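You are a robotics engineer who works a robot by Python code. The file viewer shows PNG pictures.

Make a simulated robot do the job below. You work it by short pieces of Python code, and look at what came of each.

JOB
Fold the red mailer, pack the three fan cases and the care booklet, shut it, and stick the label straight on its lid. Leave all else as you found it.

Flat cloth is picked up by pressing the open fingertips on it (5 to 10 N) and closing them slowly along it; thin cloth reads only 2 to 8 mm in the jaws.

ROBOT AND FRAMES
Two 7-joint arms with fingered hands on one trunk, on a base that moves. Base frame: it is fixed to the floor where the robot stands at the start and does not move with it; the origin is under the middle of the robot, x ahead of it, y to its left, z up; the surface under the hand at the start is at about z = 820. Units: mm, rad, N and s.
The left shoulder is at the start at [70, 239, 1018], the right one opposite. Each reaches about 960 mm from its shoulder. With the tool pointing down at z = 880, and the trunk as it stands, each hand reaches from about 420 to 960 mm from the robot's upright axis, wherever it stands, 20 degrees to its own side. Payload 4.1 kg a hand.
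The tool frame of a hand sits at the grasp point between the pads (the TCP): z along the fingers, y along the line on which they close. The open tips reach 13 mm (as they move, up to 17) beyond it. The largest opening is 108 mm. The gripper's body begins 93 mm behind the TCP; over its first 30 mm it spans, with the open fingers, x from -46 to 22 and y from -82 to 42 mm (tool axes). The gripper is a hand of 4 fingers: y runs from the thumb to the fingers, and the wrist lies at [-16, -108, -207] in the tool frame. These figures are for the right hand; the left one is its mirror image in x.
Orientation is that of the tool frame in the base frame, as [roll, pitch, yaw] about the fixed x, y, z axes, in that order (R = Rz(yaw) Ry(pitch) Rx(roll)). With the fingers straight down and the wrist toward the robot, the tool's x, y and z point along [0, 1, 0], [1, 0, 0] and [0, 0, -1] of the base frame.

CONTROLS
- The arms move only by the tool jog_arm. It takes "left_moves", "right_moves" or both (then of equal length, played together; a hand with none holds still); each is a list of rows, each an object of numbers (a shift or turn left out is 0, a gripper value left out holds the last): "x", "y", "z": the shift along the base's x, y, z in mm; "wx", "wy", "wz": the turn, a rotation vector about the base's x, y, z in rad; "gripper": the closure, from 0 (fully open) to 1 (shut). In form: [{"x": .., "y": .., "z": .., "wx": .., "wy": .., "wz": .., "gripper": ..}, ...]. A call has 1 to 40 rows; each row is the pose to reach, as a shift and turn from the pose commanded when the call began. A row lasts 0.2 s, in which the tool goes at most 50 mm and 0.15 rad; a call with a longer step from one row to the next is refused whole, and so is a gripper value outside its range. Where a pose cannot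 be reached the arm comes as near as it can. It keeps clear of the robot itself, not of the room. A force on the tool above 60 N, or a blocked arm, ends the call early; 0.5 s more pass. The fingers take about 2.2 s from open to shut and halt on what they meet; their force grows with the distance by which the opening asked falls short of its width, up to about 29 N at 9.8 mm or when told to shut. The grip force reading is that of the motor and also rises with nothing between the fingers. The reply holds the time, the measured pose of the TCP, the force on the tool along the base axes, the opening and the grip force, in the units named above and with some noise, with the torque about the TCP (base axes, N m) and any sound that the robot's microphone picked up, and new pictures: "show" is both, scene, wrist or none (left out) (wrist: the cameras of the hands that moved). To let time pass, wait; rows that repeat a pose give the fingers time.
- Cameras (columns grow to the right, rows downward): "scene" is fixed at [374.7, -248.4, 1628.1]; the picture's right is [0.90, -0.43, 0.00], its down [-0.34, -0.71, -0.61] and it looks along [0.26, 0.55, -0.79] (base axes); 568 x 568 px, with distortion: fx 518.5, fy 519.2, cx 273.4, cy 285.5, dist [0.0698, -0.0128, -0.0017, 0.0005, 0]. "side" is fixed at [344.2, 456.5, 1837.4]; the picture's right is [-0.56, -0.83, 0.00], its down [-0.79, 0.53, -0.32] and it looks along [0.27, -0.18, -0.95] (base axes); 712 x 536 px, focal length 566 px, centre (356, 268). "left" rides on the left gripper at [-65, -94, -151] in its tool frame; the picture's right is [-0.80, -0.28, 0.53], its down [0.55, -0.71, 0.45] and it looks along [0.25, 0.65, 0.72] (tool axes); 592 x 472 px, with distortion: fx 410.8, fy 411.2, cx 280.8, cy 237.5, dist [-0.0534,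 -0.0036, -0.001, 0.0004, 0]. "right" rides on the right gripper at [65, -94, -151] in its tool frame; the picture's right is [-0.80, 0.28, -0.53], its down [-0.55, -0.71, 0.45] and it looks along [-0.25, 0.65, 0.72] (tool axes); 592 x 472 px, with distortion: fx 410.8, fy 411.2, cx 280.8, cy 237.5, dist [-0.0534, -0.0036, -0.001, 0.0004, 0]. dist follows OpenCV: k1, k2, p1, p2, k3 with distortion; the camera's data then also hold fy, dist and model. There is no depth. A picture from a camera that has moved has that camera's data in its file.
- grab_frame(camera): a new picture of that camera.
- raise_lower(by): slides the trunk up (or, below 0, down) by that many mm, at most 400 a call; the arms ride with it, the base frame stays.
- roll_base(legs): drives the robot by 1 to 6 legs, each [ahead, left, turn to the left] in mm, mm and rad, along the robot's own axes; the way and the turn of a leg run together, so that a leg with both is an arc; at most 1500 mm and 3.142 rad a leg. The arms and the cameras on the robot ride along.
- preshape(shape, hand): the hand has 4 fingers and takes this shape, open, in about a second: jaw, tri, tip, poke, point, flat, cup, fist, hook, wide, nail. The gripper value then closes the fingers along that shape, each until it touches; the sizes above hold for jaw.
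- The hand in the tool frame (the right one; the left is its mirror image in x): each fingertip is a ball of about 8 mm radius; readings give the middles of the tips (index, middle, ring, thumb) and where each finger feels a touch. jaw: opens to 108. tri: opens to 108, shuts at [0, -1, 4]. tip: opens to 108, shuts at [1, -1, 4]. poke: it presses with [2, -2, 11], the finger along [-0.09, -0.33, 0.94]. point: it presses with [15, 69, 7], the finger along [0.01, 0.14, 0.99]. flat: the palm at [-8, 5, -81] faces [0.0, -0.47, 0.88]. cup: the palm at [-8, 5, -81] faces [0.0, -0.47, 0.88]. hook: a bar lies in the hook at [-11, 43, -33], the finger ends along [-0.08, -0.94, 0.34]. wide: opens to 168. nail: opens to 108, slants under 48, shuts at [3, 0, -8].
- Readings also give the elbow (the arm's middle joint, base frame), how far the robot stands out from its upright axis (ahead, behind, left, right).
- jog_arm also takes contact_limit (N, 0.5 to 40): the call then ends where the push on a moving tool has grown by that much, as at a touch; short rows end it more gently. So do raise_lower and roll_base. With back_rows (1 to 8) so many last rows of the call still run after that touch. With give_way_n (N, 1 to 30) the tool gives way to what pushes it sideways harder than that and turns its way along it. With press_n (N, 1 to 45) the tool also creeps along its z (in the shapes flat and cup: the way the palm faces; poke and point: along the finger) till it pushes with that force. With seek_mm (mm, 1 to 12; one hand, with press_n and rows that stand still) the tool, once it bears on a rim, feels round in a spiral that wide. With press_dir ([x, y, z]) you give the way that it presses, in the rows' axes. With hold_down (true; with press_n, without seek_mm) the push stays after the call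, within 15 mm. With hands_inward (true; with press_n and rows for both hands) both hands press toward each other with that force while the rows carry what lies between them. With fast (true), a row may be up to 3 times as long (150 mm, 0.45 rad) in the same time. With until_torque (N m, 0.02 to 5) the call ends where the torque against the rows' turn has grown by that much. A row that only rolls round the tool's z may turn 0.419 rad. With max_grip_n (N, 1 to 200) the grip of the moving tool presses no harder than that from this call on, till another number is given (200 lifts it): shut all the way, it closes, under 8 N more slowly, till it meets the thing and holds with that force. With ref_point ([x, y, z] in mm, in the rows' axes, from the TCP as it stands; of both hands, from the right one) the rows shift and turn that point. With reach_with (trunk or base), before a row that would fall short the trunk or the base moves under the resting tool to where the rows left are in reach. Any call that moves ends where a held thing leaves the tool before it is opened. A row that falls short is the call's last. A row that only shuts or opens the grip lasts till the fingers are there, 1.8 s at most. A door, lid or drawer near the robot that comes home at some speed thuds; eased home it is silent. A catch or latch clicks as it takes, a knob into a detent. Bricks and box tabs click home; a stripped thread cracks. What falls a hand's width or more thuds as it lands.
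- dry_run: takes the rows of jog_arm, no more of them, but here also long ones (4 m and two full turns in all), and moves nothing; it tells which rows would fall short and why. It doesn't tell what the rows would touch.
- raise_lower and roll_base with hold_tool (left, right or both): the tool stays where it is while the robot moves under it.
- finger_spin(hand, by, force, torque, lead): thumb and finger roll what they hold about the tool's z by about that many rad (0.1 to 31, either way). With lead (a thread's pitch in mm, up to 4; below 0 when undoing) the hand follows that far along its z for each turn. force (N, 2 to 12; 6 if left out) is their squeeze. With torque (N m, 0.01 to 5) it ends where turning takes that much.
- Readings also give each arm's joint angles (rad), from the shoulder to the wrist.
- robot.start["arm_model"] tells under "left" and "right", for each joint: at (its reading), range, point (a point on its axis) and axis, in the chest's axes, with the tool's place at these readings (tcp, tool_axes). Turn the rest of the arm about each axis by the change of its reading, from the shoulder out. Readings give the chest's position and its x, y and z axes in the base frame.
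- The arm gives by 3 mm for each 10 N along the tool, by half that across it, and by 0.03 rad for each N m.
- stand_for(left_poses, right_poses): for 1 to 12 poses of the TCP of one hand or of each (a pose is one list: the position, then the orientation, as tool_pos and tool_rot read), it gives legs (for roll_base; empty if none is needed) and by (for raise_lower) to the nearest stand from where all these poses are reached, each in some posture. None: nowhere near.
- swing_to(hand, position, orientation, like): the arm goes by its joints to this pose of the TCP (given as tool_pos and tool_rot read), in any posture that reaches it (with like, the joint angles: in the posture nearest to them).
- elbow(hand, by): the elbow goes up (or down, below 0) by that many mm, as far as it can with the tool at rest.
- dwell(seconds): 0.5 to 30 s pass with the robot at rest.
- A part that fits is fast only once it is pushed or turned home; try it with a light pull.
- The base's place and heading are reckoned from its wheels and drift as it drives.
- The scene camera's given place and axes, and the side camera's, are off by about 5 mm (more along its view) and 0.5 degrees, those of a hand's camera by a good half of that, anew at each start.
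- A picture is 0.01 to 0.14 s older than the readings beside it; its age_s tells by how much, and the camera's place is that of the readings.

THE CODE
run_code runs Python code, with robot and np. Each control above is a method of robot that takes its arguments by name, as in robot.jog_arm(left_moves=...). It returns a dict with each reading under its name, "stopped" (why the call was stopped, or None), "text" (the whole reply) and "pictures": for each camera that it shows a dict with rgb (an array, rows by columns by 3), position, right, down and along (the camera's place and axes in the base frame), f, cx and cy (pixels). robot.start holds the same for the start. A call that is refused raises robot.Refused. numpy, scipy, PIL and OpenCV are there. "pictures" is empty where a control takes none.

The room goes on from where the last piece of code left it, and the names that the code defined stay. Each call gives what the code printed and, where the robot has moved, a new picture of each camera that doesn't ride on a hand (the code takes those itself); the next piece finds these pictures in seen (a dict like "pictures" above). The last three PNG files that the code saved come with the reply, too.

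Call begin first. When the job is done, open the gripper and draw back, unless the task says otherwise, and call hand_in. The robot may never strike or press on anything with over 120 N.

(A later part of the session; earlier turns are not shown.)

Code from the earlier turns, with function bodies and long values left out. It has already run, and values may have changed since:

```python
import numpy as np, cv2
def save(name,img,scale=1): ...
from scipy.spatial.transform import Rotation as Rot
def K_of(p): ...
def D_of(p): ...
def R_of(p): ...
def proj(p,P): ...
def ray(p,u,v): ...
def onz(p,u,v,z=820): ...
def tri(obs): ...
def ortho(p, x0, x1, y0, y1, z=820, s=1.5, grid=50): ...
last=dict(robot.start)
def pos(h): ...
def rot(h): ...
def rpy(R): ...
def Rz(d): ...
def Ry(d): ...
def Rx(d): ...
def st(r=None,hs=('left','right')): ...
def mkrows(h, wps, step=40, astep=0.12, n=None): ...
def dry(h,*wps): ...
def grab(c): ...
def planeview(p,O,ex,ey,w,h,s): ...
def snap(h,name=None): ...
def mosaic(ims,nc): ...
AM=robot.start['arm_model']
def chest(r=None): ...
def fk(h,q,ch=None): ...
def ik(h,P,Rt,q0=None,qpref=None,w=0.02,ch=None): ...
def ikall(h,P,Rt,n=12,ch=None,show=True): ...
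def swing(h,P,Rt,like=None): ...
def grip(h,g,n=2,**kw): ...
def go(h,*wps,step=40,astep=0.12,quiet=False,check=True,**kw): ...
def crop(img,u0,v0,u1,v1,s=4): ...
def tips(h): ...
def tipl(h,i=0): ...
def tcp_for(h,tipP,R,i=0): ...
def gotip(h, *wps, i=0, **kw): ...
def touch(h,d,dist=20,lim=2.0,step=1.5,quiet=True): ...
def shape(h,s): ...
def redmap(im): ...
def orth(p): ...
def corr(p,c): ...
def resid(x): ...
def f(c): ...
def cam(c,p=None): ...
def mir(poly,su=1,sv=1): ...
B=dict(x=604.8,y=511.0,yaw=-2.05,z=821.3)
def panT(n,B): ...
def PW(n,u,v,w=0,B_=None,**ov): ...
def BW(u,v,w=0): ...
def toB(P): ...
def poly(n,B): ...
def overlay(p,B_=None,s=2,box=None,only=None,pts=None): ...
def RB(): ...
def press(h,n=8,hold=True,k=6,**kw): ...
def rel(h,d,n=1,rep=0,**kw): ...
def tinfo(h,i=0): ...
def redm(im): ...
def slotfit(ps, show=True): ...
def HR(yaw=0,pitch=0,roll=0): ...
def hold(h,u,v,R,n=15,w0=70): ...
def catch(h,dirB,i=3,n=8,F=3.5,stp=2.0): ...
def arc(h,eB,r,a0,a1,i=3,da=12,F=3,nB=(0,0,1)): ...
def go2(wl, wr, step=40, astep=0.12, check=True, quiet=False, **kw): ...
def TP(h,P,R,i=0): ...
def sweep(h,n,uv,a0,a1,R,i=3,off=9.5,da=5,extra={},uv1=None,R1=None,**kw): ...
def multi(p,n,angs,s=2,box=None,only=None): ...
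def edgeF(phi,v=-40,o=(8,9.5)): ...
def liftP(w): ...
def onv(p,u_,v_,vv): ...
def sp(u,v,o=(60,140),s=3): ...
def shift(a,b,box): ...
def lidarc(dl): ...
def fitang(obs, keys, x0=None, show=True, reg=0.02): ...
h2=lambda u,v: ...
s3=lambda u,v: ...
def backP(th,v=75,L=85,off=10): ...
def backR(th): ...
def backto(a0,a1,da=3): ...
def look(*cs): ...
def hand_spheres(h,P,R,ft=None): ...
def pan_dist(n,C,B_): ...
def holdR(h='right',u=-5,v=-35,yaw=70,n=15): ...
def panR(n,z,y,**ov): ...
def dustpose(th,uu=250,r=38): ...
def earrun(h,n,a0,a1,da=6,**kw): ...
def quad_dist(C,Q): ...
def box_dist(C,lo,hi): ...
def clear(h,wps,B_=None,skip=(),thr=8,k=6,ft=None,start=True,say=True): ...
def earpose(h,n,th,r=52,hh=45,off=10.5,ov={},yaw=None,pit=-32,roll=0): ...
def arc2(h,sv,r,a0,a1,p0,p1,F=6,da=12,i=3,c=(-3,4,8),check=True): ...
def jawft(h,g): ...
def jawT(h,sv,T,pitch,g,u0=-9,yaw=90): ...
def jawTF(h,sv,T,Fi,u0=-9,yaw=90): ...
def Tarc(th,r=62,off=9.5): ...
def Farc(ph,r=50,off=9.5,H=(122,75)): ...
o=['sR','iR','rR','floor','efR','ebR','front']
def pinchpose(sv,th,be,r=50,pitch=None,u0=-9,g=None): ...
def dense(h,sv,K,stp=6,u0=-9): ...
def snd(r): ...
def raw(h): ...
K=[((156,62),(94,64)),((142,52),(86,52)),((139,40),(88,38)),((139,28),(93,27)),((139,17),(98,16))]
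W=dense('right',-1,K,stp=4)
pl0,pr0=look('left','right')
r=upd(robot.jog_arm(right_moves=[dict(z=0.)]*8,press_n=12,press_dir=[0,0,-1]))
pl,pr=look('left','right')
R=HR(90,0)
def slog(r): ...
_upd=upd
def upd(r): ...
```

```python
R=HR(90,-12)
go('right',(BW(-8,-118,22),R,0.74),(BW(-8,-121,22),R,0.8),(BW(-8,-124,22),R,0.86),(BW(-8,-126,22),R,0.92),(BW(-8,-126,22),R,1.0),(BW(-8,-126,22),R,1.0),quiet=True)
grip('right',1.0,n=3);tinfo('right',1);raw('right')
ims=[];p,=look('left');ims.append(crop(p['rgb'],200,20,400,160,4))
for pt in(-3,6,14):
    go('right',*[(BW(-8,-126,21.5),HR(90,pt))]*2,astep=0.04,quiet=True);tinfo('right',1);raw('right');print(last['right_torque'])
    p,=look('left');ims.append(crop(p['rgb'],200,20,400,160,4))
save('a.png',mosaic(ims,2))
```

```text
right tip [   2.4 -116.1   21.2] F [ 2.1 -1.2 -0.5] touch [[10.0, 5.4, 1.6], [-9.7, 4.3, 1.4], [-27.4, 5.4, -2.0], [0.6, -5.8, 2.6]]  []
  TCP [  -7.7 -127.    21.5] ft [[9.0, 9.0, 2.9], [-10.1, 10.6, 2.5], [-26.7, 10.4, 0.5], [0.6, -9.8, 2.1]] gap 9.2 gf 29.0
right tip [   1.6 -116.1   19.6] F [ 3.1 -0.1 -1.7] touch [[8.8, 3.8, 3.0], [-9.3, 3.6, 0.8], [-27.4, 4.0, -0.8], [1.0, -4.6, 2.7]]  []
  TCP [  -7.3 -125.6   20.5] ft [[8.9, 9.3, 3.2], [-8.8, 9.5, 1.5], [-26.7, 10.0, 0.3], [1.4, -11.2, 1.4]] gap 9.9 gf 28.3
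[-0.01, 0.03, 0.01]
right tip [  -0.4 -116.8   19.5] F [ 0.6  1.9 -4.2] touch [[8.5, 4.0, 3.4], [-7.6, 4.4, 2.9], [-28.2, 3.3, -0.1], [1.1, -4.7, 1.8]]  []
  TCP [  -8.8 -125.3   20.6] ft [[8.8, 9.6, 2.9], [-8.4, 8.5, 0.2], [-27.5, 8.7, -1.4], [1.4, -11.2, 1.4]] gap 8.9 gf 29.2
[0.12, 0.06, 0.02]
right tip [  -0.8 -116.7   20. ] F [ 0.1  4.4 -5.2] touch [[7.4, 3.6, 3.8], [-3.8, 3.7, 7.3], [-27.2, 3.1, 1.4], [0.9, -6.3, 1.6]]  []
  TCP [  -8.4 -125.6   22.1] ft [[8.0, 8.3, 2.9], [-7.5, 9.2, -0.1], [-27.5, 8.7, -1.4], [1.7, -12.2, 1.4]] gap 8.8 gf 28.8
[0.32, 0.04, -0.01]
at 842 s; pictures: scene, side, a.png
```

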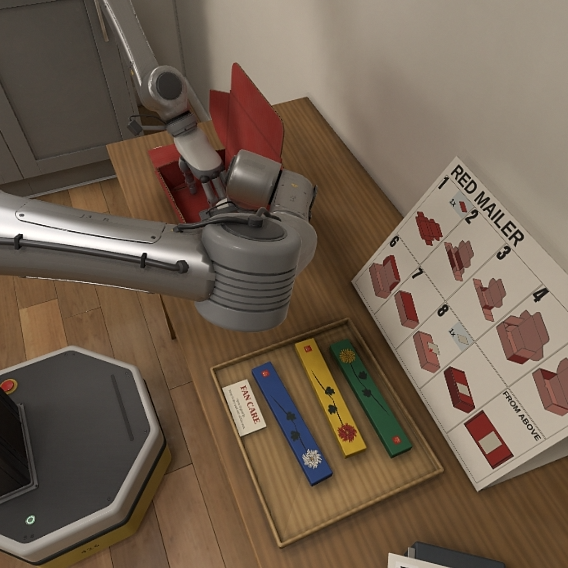

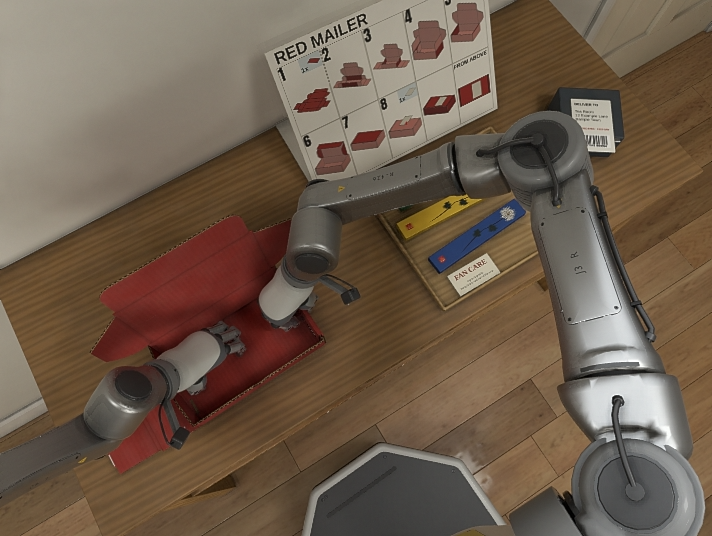

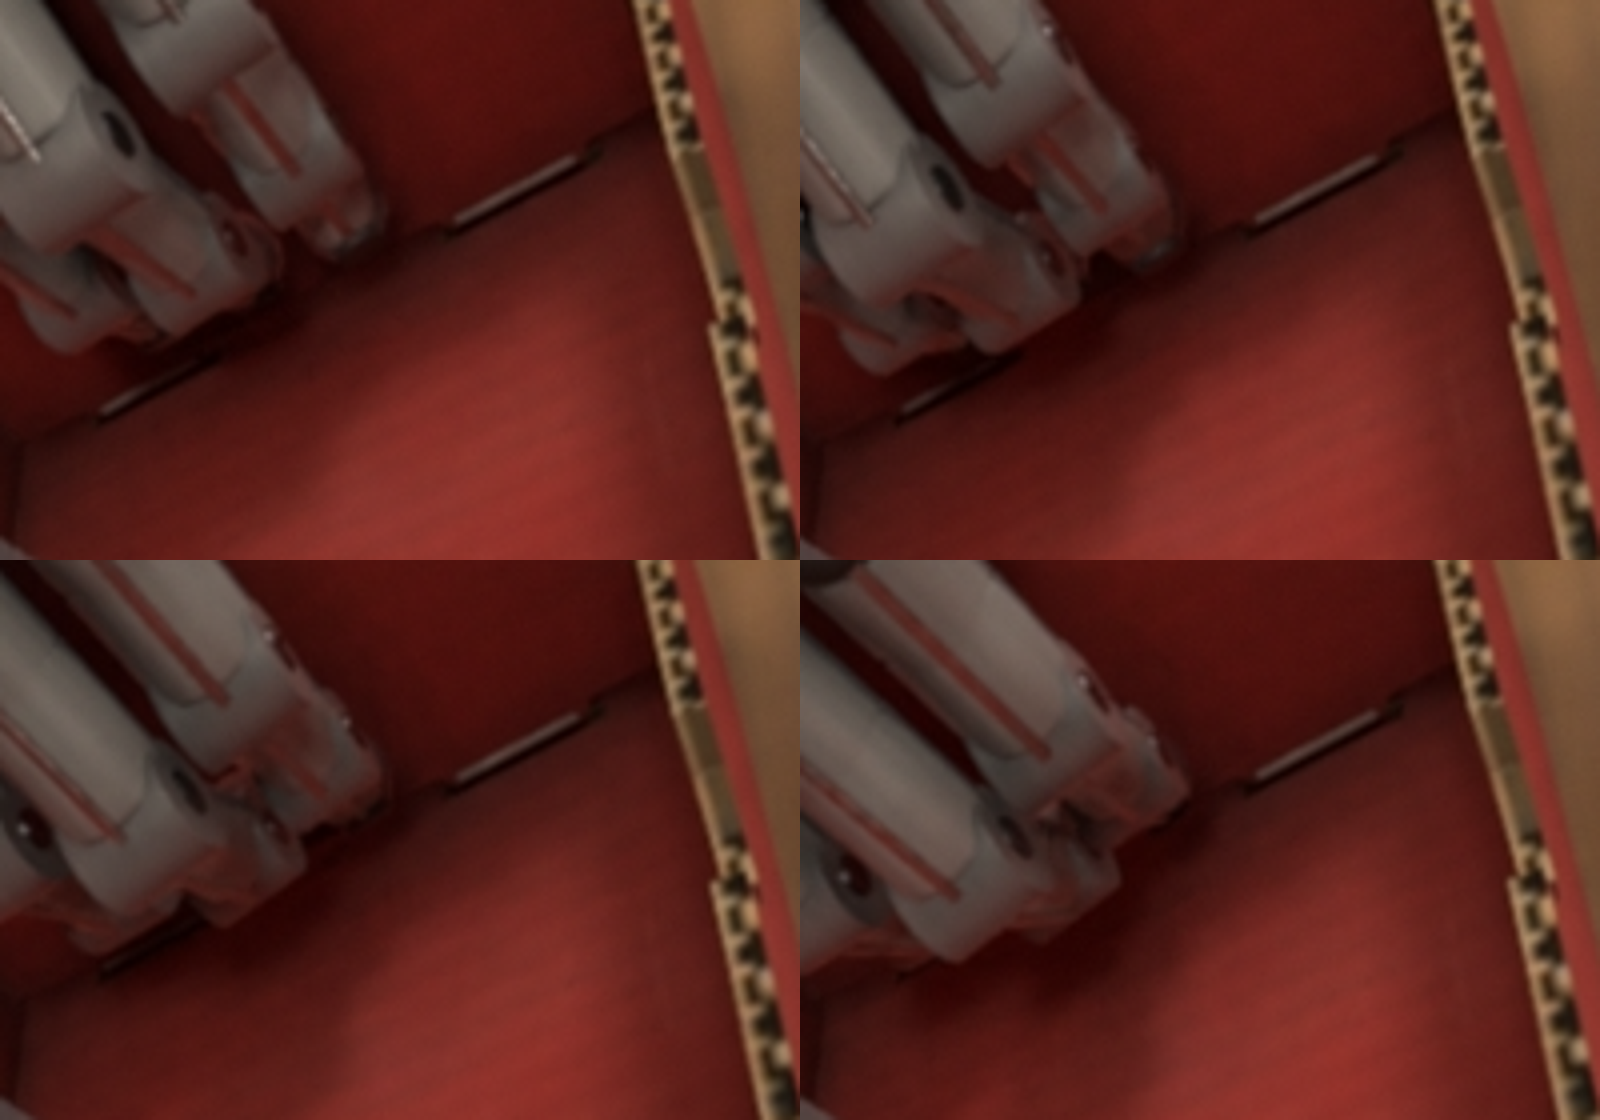

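```python
go('right',(BW(-8,-126,21),HR(90,0)),astep=0.05,quiet=True,max_grip_n=10);grip('right',1.0,n=2,max_grip_n=10);tinfo('right',1);raw('right')
B.update(sR=90,rR=90,iR=90,front=81.5,efR=90,ebR=90)
wl=[(pos('left')+[0,0,60],None),(pos('left')+[-20,10,125],None),(BW(-110,70,145),HR(-60,-10))]
clear('left',wl,skip=('floor',));go('left',*wl,step=25,quiet=True)
shape('left','point')
R=HR(-60,-30)
w=[TP('left',BW(-125,-30,110),R),TP('left',BW(-112,-80,58),R)]
clear('left',w,thr=20);dry('left',*w,TP('left',BW(-80,-80,58),R))
```

```text
right tip [   1.2 -115.5   19.5] F [-1.   0.4  0.5] touch [[9.1, 4.9, 4.0], [-9.7, 4.0, 2.1], [-27.0, 4.6, -0.3], [1.3, -5.0, 1.9]]  []
  TCP [  -9.2 -125.6   21.9] ft [[8.8, 9.9, 4.2], [-10.4, 10.1, 2.3], [-27.3, 9.7, -0.2], [1.0, -10.4, 2.5]] gap 9.4 gf 10.1
clear left {'table': (3.0, 'tip1', 0.0)}
clear left {}
every row is in reach
left fingertips at the last pose, as now bent (base frame): [[534.0, 449.0, 880.0], [508.0, 544.0, 892.0], [518.0, 558.0, 900.0], [515.0, 489.0, 888.0]]
at 850 s; pictures: scene, side
```

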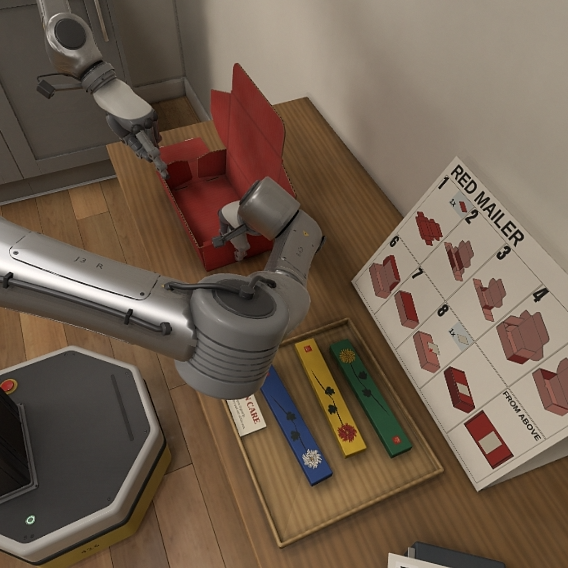

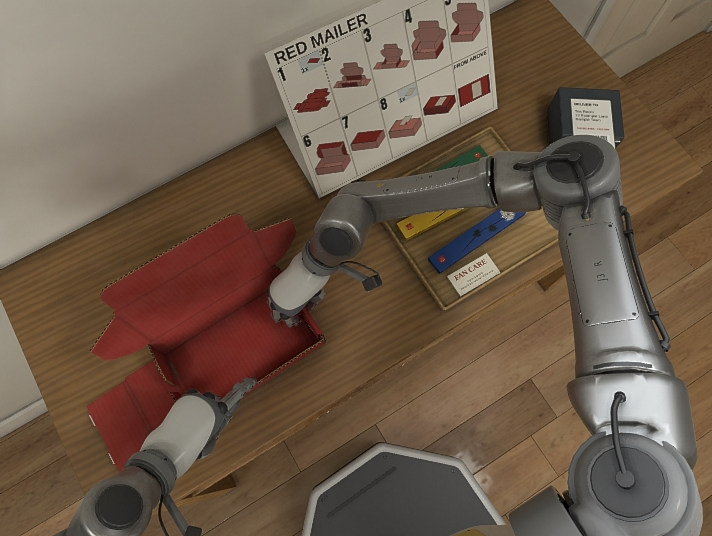

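```python
R=HR(-60,-30)
go('left',TP('left',BW(-125,-30,110),R),TP('left',BW(-108,-85,58),R),step=25,quiet=True)
pl0,pr0=look('left','right')
for u in(-94,-88,-84,-81):
    go('left',*[TP('left',BW(u,-85,58),R)]*2,step=3,quiet=True);tinfo('left');print('    right F',last['right_wrist_force'],last['right_finger_gap'])
pl,pr,ps_=look('left','right','side')
save('a.png',np.hstack([overlay(pl0,s=1.5,only=o),overlay(pl,s=1.5,only=[])]));save('b.png',np.hstack([crop(p['rgb'],100,100,420,350,3) for p in(pr0,pr)]))
```

```text
left tip [-94.5 -84.8  59. ] F [-1.  -0.8  0. ] touch [None, None, [36.7, 24.5, -36.9], None]  []
    right F [0.0, 0.8, 1.2] 10.2
left tip [-89.4 -83.8  57.6] F [-0.4  0.3 -0.2] touch [None, None, [38.4, 24.4, -39.0], None]  []
    right F [0.7, 0.1, 2.5] 9.1
left tip [-84.5 -84.6  58.1] F [-3.1  2.1 -1. ] touch [[-11.5, 74.4, 6.0], None, [38.1, 23.5, -38.0], None]  []
    right F [2.8, -0.4, 2.9] 8.6
left tip [-81.6 -85.2  56.1] F [-4.3  1.8 -0.4] touch [[-11.6, 72.3, 6.0], None, None, None]  []
    right F [4.9, -1.7, 1.6] 9.0
at 859 s; pictures: scene, side, a.png, b.png
```

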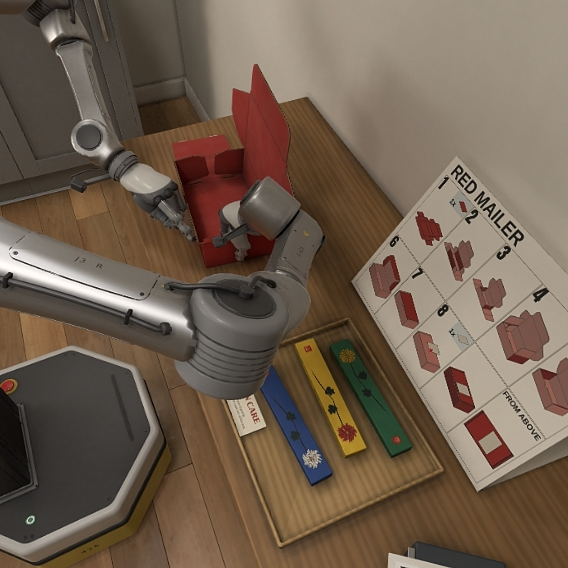

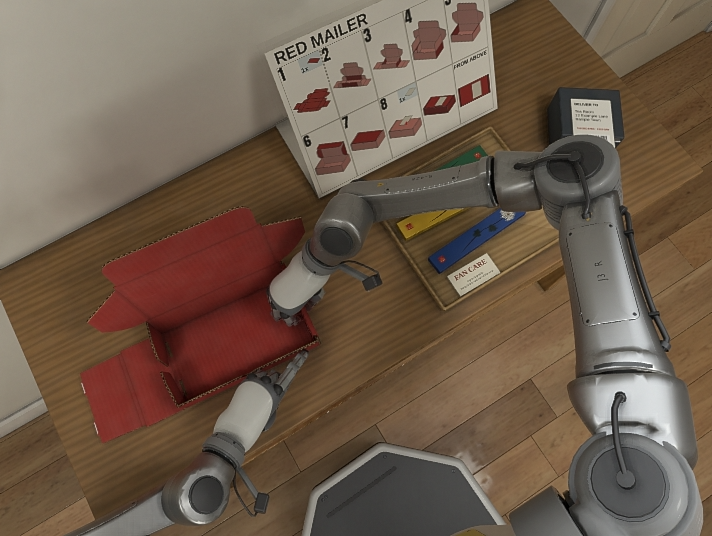

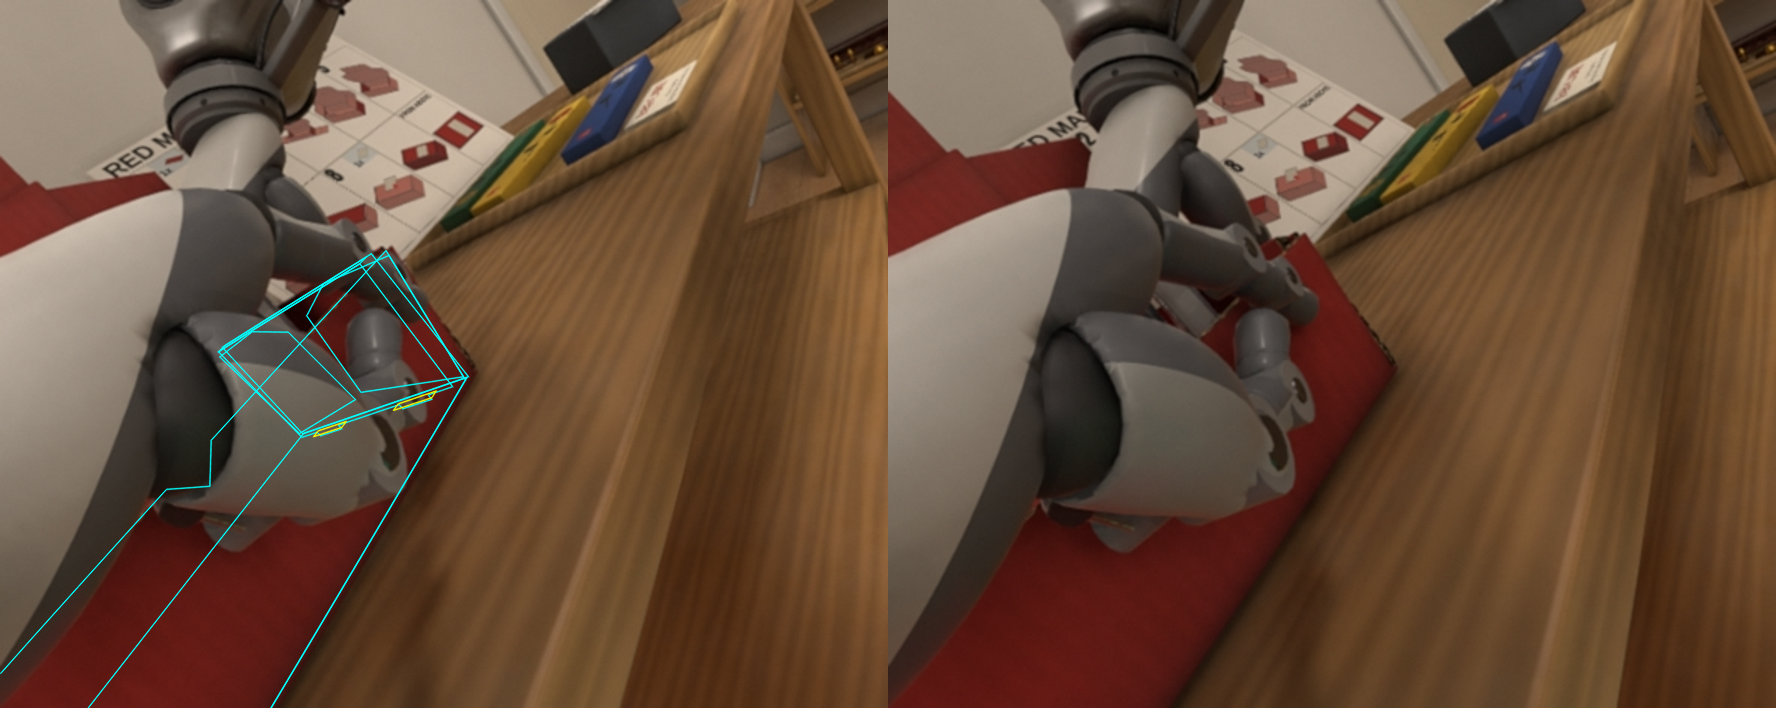

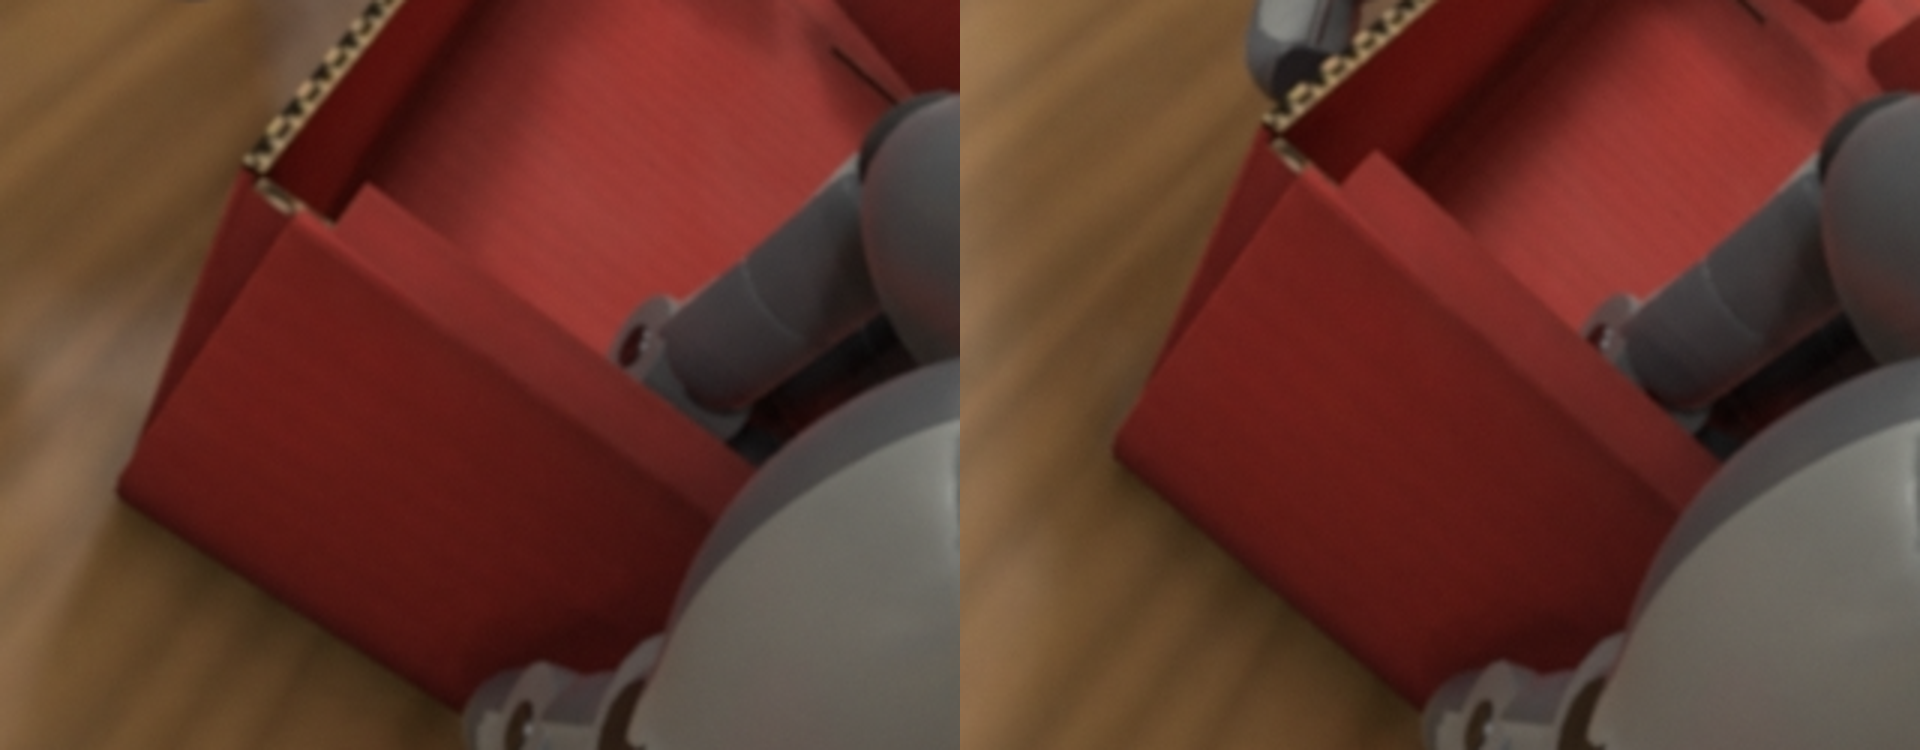

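```python
R=HR(-60,-30)
go('left',TP('left',BW(-125,-60,70),R),step=10,quiet=True)
grip('right',1.0,n=4,max_grip_n=200);tinfo('right',1);raw('right')
def campose(h,C,tgt,px,R0):
    # smallest turn from R0 so that the hand camera at C sees tgt at pixel px
    m=np.array([1,1,1.]) if h=='right' else np.array([-1,1,1.])
    rt=np.array([-0.80,0.28,-0.53]) if h=='right' else np.array([-0.80,-0.28,0.53]);dn=np.array([-0.55,-0.71,0.45])*m;al=np.array([-0.25,0.65,0.72])*m
    d=al+rt*(px[0]-281)/411+dn*(px[1]-237)/411;d/=np.linalg.norm(d);d0=R0.apply(d);t=np.array(tgt)-np.array(C);t/=np.linalg.norm(t)
    ax=np.cross(d0,t);R=Rot.from_rotvec(ax/np.linalg.norm(ax)*np.arctan2(np.linalg.norm(ax),d0@t))*R0
    return np.array(C)-R.apply(np.array([65,-94,-151.])*m),R
for C,px in[((-230,-110,130),(450,200)),((-220,-90,140),(450,250)),((-230,-70,130),(430,250))]:
    w=campose('left',BW(*C),BW(-69,-125,75),px,HR(-30,-30));print(toB(w[0]).round(),np.degrees(rpy(w[1])).round());clear('left',[w],thr=20);dry('left',w)
```

```text
right tip [   1.2 -118.2   20.8] F [-0.5 -1.1  2. ] touch [[8.8, 6.1, 3.4], [-9.6, 2.9, 0.7], [-26.8, 0.0, 0.4], [0.4, -5.0, 1.7]]  []
  TCP [  -7.9 -126.4   22. ] ft [[6.4, 10.7, 2.9], [-9.1, 8.2, 1.1], [-28.1, 5.4, 0.3], [1.3, -9.2, 2.3]] gap 7.3 gf 29.0
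[-60. -40.  83.] [142. -11.  89.]
clear left {'front': (3.4, 'tip0', 0.3), 'other': (-5.0, 'tip0', 0.9)}
every row is in reach
left fingertips at the last pose, as now bent (base frame): [[608.0, 468.0, 943.0], [511.0, 494.0, 949.0], [505.0, 510.0, 956.0], [564.0, 472.0, 946.0]]
[-40. -57.  92.] [141.  -8.  78.]
clear left {'front': (6.0, 'tip0', 0.2), 'other': (-18.6, 'tip0', 0.8)}
every row is in reach
left fingertips at the last pose, as now bent (base frame): [[623.0, 443.0, 954.0], [533.0, 488.0, 957.0], [530.0, 505.0, 963.0], [581.0, 456.0, 956.0]]
[-46. -61.  88.] [137.  -5.  72.]
clear left {'front': (7.0, 'tip0', 0.2), 'other': (-18.0, 'tip0', 0.9)}
every row is in reach
left fingertips at the last pose, as now bent (base frame): [[612.0, 437.0, 954.0], [528.0, 492.0, 949.0], [526.0, 509.0, 954.0], [571.0, 455.0, 952.0]]
at 862 s; pictures: scene, side
```

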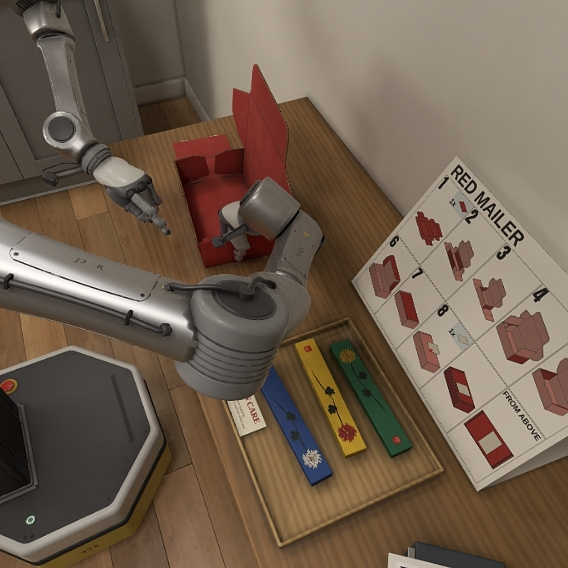

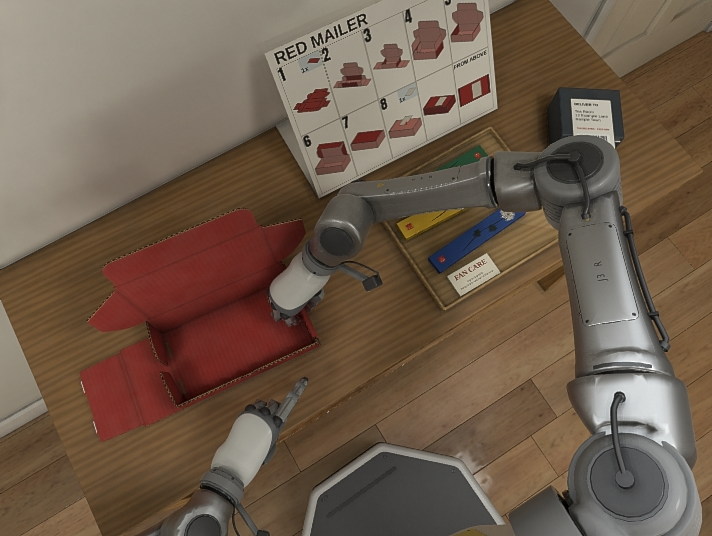

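```python
go('right',(pos('right'),Rz(8.5)*rot('right')),astep=0.03,quiet=True);tinfo('right',1)
best=None
for C,px in[((-250,-70,135),(520,170)),((-245,-90,130),(530,200))]:
    w=campose('left',BW(*C),BW(-69,-125,75),px,HR(-30,-30));print(toB(w[0]).round(),np.degrees(rpy(w[1])).round());res=clear('left',[(pos('left')+[-10,10,45],None),w],thr=20)
w=campose('left',BW(-250,-70,135),BW(-69,-125,75),(520,170),HR(-30,-30))
go('left',(pos('left')+[-10,10,45],None),w,step=20,quiet=True)
pl,ps_,pc=look('left','side','scene')
save('a.png',np.hstack([overlay(pl,s=1.5,only=o)[:700,:880],crop(pl['rgb'],460,110,590,250,5)]));save('b.png',overlay(ps_,s=3,box=(50,180,420,500)))
```

```text
right tip [   2.7 -119.2   20.7] F [-0.4  0.4 -0.5] touch [[8.3, 7.0, 3.4], [-9.7, 3.7, 0.6], [-26.7, -0.9, -1.2], [-0.7, -5.3, 2.5]]  []
[-75.  -9.  94.] [138.  -8.  87.]
clear left {}
[-72. -18. 105.] [134. -10.  91.]
clear left {}
at 868 s; pictures: scene, side, a.png, b.png
```

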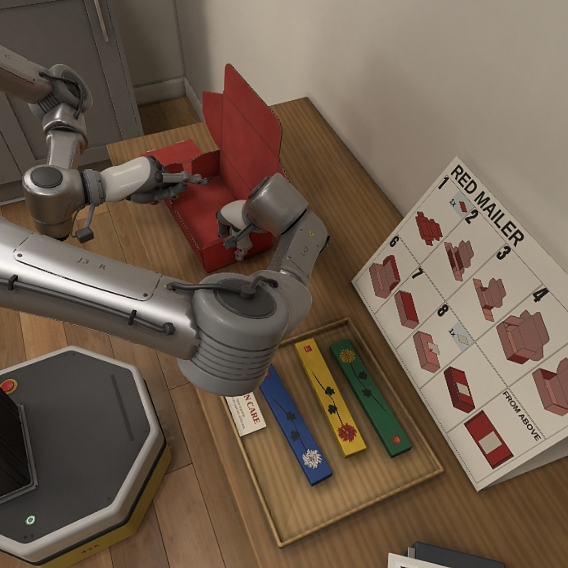

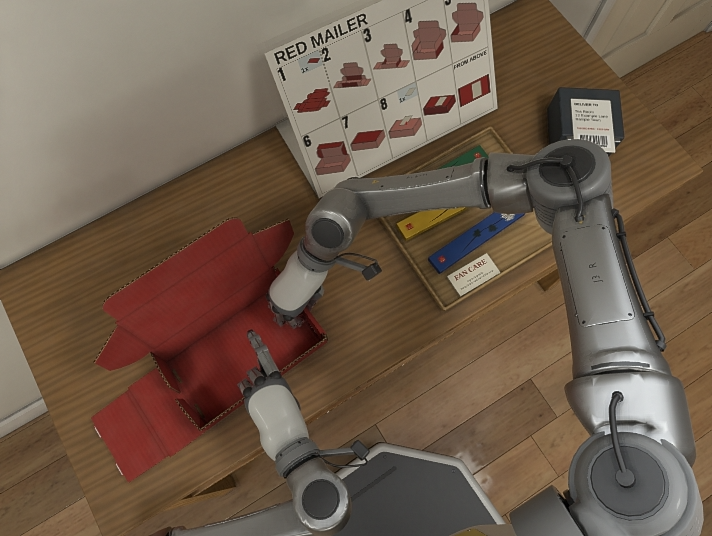

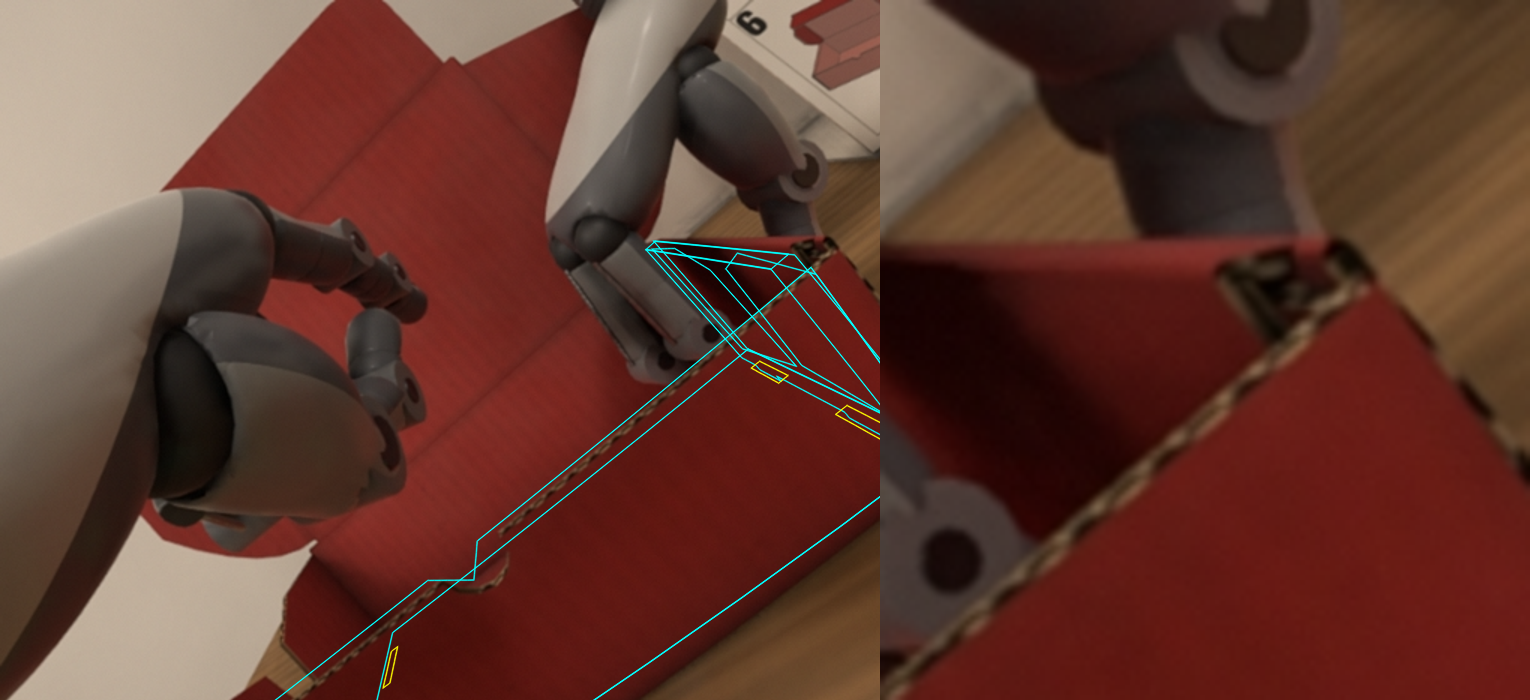

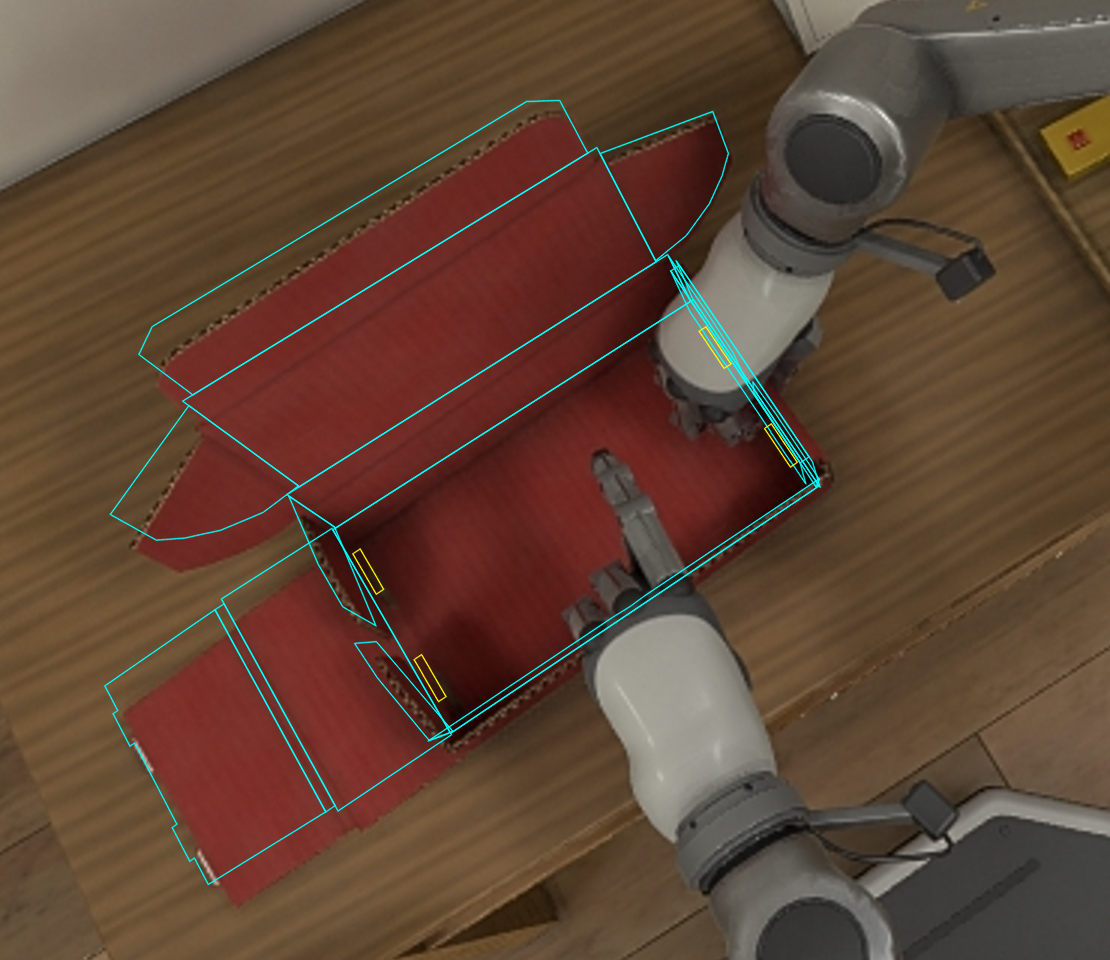

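```python
def cp(x,y,s=3,o=(50,180)): return (o[0]+(x+0.5)/s-0.5,o[1]+(y+0.5)/s-0.5)
obs=[(ps_,'iL',-66,280.5,cp(240,905)),(ps_,'iL',66,280.5,cp(122,712)),(ps_,'front',-144.5,-126,cp(829,476)),(ps_,'front',-144.5,126,cp(450,749)),(ps_,'tuck',351.5,-98,cp(530,113)),(ps_,'tuck',351.5,98,cp(172,345)),(ps_,'dL',255,181,cp(135,545)),(ps_,'back',144.5,125.5,cp(302,512))]
fitang(obs,['x','y','yaw','front','back'])
save('b.png',overlay(ps_,s=3,box=(50,180,420,500)));save('a.png',np.hstack([overlay(pl,s=1.5,only=o),overlay(pc,s=3,box=(120,100,380,336))]))
print(toB(pos('right')),np.degrees((rot('right')*HR(90,0).inv()).as_rotvec()))
```

```text
{'x': 605.0, 'y': 526.02, 'yaw': 3.0, 'front': 83.78, 'back': 84.47} [1.1 0.5 0.7 0.1 1.3 1.5 0.2 0.1 2.1 0.4 1.  2.1 1.7 1.5 0.  0.4]
[  -2.54894775 -123.15537855   21.6       ] [-0.46385085  0.23759134  6.48880303]
at 868 s; pictures: b.png, a.png
```

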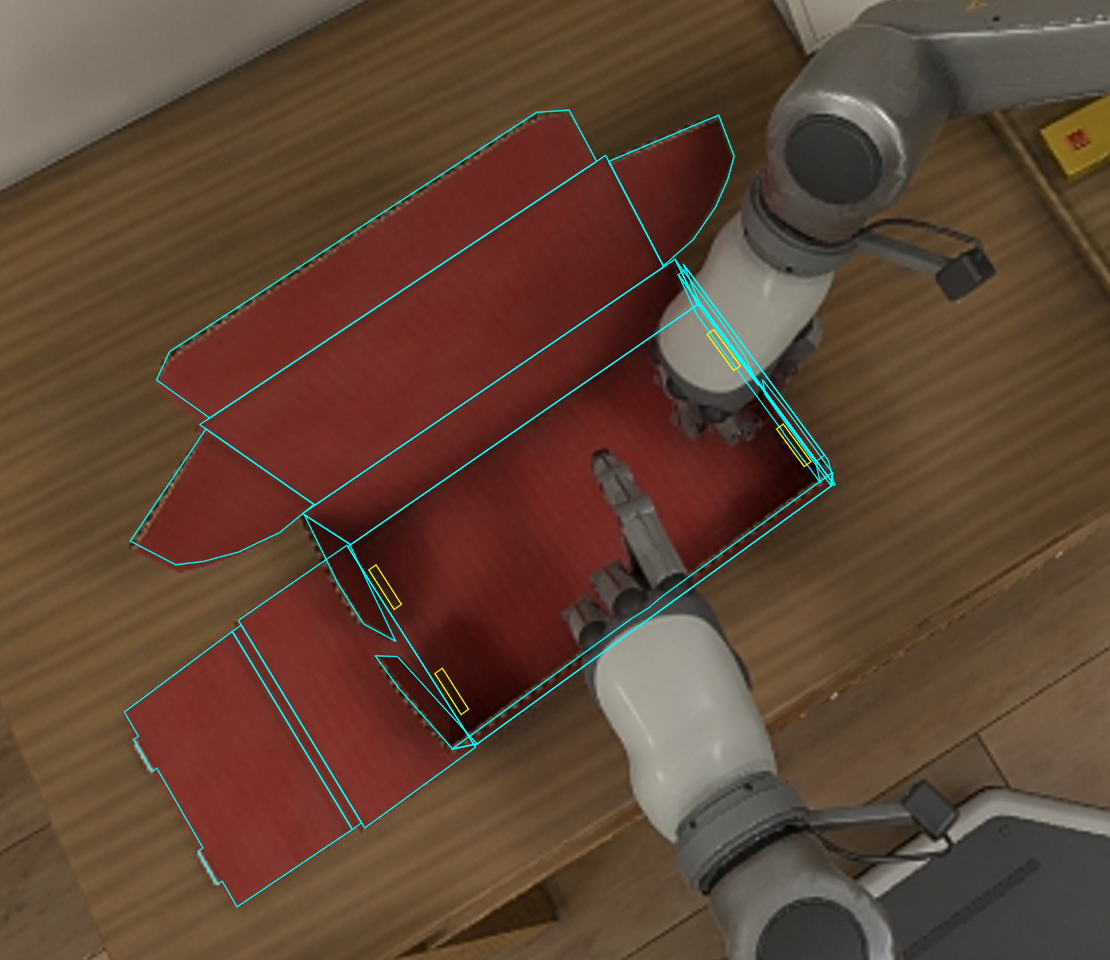

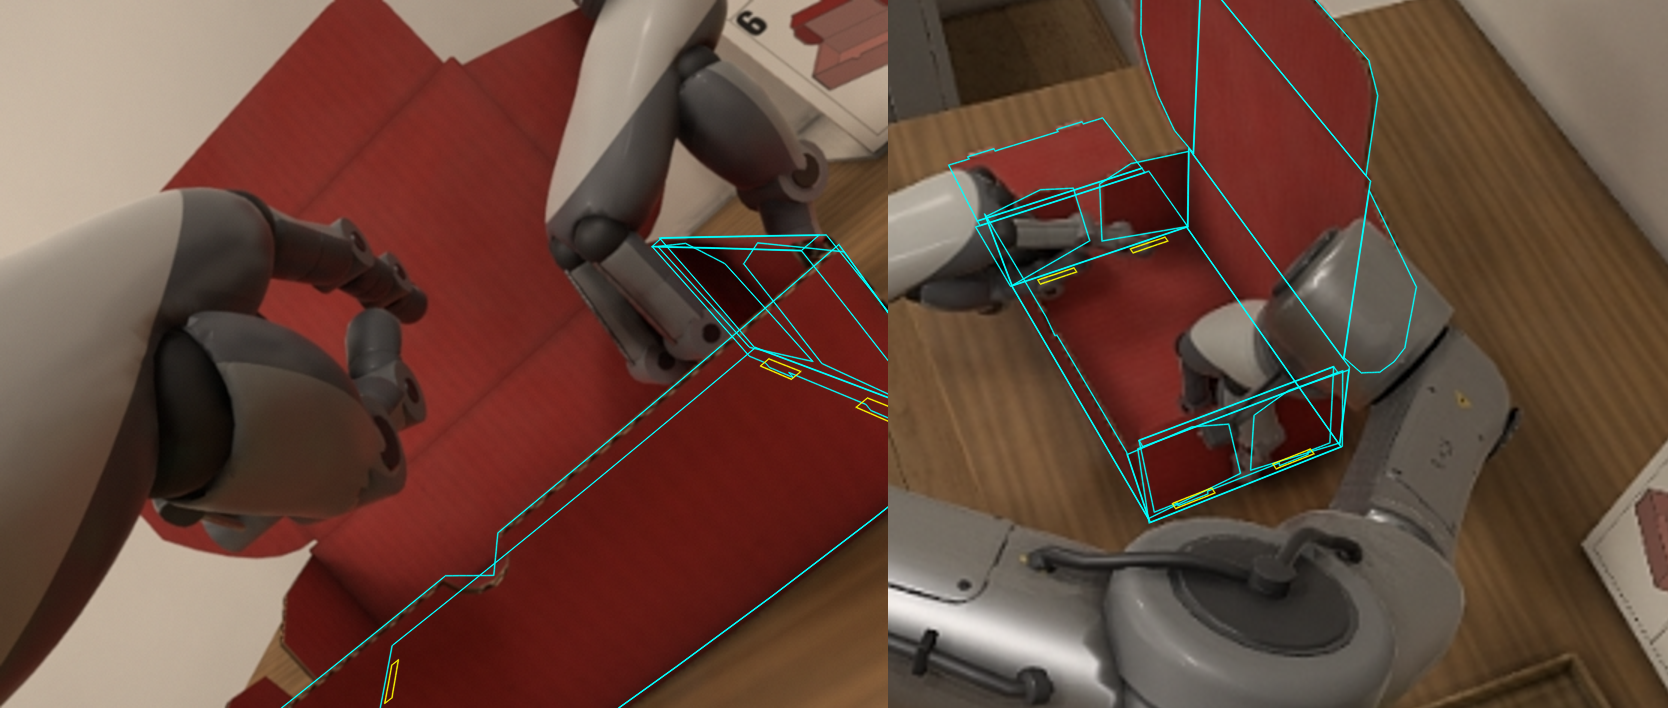

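```python
B['y']=527.2
go('left',(pos('left')+[-15,25,45],None),step=20,quiet=True)
shape('left','jaw');grip('left',0.42)
def fwpose(g,uF=-22,wF=9.5,v0=35,pitch=20,yaw=-5,h='left'):
    R=HR(yaw,pitch);f=jawft(h,g)[1].copy();f[0]=0
    return (BW(uF,v0,wF)-R.apply(f),R,g)
w0=fwpose(0.42,wF=100);w1=fwpose(0.42,wF=17)
print(toB(w1[0]+w1[1].apply(jawft('left',0.42))).round())
clear('left',[w0,w1],thr=25);dry('left',w0,w1)
q,e,a,pts=ik('left',*w1[:2]);print(q.round(2),e,pts[3].round(),pts[5].round())
```

```text
[[-23.  26.  17.]
 [-21.  45.  17.]
 [-18.  63.  21.]
 [-94.  45.  45.]]
clear left {'front': (-0.6, 'th', 2.0), 'floor': (7.2, 'tip1', 2.0), 'table': (10.0, 'tip1', 2.0)}
left hand would fall short: row 3, 4, 5 (row 3: the arm would meet the robot's body; short by 2.0 mm and 0.07 rad; another posture of the arm reaches the last pose; with reach_with the robot looks for a place from which the rows are in reach)
left fingertips at the last pose, as now bent (base frame): [[579.0, 552.0, 838.0], [581.0, 571.0, 838.0], [583.0, 589.0, 841.0], [508.0, 567.0, 866.0]]
[ 0.88  0.7  -1.32  2.22  0.7  -1.6   1.61] 0.018451181425602852 [ 453.  916. 1079.] [ 516.  580. 1087.]
at 872 s; pictures: scene, side
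```

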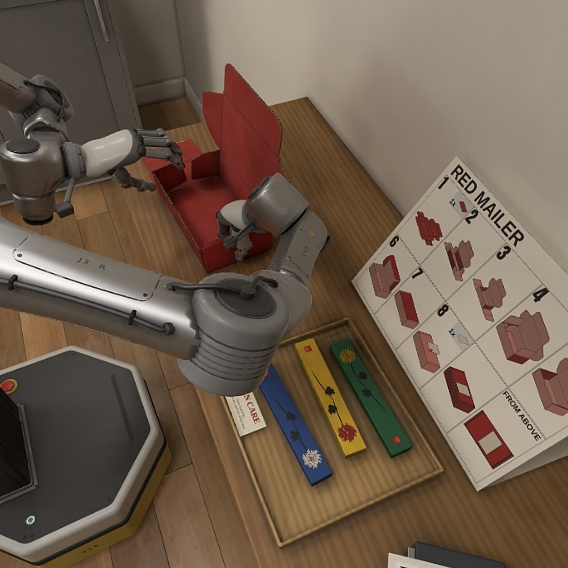

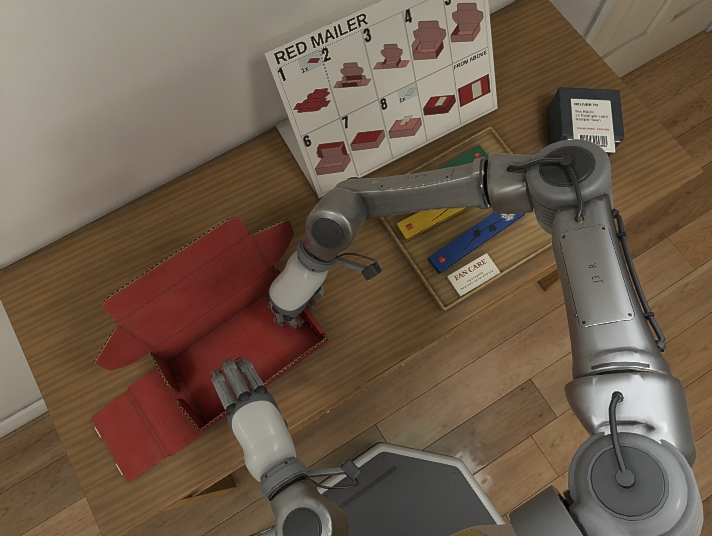

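```python
print(last['left_joint angles'],last['left_elbow'],AM['left']['range'])
for yaw,pitch in[(-20,20),(-35,20),(-45,20),(-35,12)]:
    w0=fwpose(0.35,uF=-25,wF=100,yaw=yaw,pitch=pitch,v0=15);w1=fwpose(0.35,uF=-25,wF=17,yaw=yaw,pitch=pitch,v0=15)
    print(yaw,pitch,toB(w1[0]+w1[1].apply(jawft('left',0.35))).round().tolist());clear('left',[w0,w1],thr=25,ft=jawft('left',0.35));dry('left',w0,w1)
    ikall('left',*w1[:2],n=8)
```

```text
[0.522, 0.494, -1.529, 2.295, -0.887, -1.819, 1.288] [353.5, 878.3, 951.7] [[-1.15192, 2.96706], [-0.40143, 2.56563], [-2.56563, 2.56563], [0.03491, 2.51327], [-2.86234, 2.86234], [-2.00713, 2.00713], [-3.00197, 3.00197]]
-20 20 [[-29.0, 7.0, 17.0], [-22.0, 24.0, 17.0], [-14.0, 41.0, 21.0], [-98.0, 46.0, 48.0]]
clear left {'front': (3.2, 'th', 2.0), 'floor': (7.5, 'tip1', 2.0), 'table': (10.3, 'tip1', 2.0)}
every row is in reach
left fingertips at the last pose, as now bent (base frame): [[571.0, 533.0, 839.0], [578.0, 551.0, 839.0], [585.0, 568.0, 842.0], [506.0, 567.0, 867.0]]
left [ 1.51  0.72 -2.03  2.22  0.75 -0.99  1.85] elbow [ 532.  862. 1276.] wrist [ 517.  577. 1088.]
left [ 1.41  0.72 -1.68  1.9  -2.07  1.07 -1.79] elbow [ 529.  869. 1246.] wrist [ 517.  577. 1088.]
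left [ 1.06  0.74 -1.51  2.23  0.75 -1.39  1.49] elbow [ 483.  914. 1135.] wrist [ 517.  577. 1088.]
left [ 0.18 -0.34 -0.35  1.99 -0.31 -1.96 -0.02] elbow [237. 597. 904.] wrist [ 517.  577. 1088.]
-35 20 [[-31.0, 8.0, 17.0], [-19.0, 23.0, 17.0], [-8.0, 37.0, 21.0], [-88.0, 64.0, 48.0]]
clear left {'front': (-6.3, 'th', 2.0), 'floor': (7.5, 'tip1', 2.0), 'table': (10.3, 'tip1', 2.0)}
every row is in reach
left fingertips at the last pose, as now bent (base frame): [[570.0, 536.0, 839.0], [581.0, 551.0, 839.0], [592.0, 565.0, 842.0], [516.0, 585.0, 867.0]]
left [ 1.41  0.75 -1.7   1.88 -2.02  0.96 -2.11] elbow [ 524.  881. 1251.] wrist [ 529.  591. 1088.]
left [ 1.04  0.78 -1.48  2.21  0.78 -1.3   1.18] elbow [ 476.  926. 1136.] wrist [ 529.  592. 1088.]
-45 20 [[-32.0, 9.0, 17.0], [-18.0, 22.0, 17.0], [-4.0, 34.0, 21.0], [-78.0, 74.0, 48.0]]
clear left {'front': (-8.7, 'tip3', 1.8), 'floor': (7.5, 'tip1', 2.0), 'table': (10.3, 'tip1', 2.0)}
every row is in reach
left fingertips at the last pose, as now bent (base frame): [[569.0, 537.0, 839.0], [582.0, 551.0, 839.0], [596.0, 563.0, 842.0], [524.0, 595.0, 867.0]]
left [ 0.37  0.17 -0.26  1.95 -2.74  1.93  2.95] elbow [322. 783. 909.] wrist [ 538.  599. 1088.]
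left [ 1.43  0.77 -1.73  1.86 -1.95  0.87 -2.34] elbow [ 523.  885. 1258.] wrist [ 538.  599. 1088.]
left [ 1.04  0.8  -1.47  2.2   0.83 -1.23  0.98] elbow [ 474.  932. 1141.] wrist [ 538.  600. 1088.]
-35 12 [[-31.0, 8.0, 17.0], [-19.0, 23.0, 17.0], [-8.0, 37.0, 21.0], [-90.0, 66.0, 36.0]]
clear left {'front': (-3.1, 'th', 2.0), 'floor': (7.5, 'tip1', 2.0), 'table': (10.3, 'tip1', 2.0)}
every row is in reach
left fingertips at the last pose, as now bent (base frame): [[570.0, 536.0, 839.0], [581.0, 551.0, 839.0], [592.0, 566.0, 842.0], [513.0, 586.0, 856.0]]
left [ 1.46  0.79 -2.09  2.24  0.45 -0.91  1.72] elbow [ 519.  894. 1263.] wrist [ 500.  610. 1076.]
left [ 1.31  0.8  -1.62  2.   -2.25  0.99 -1.99] elbow [ 510.  907. 1226.] wrist [ 500.  609. 1076.]
left [ 0.89  0.79 -1.42  2.26  0.56 -1.3   1.17] elbow [ 443.  945. 1096.] wrist [ 500.  610. 1076.]
left [ 0.27  0.22 -0.67  2.19  0.25 -1.8   0.34] elbow [282. 796. 894.] wrist [ 500.  610. 1076.]
at 872 s; pictures: scene, side
```

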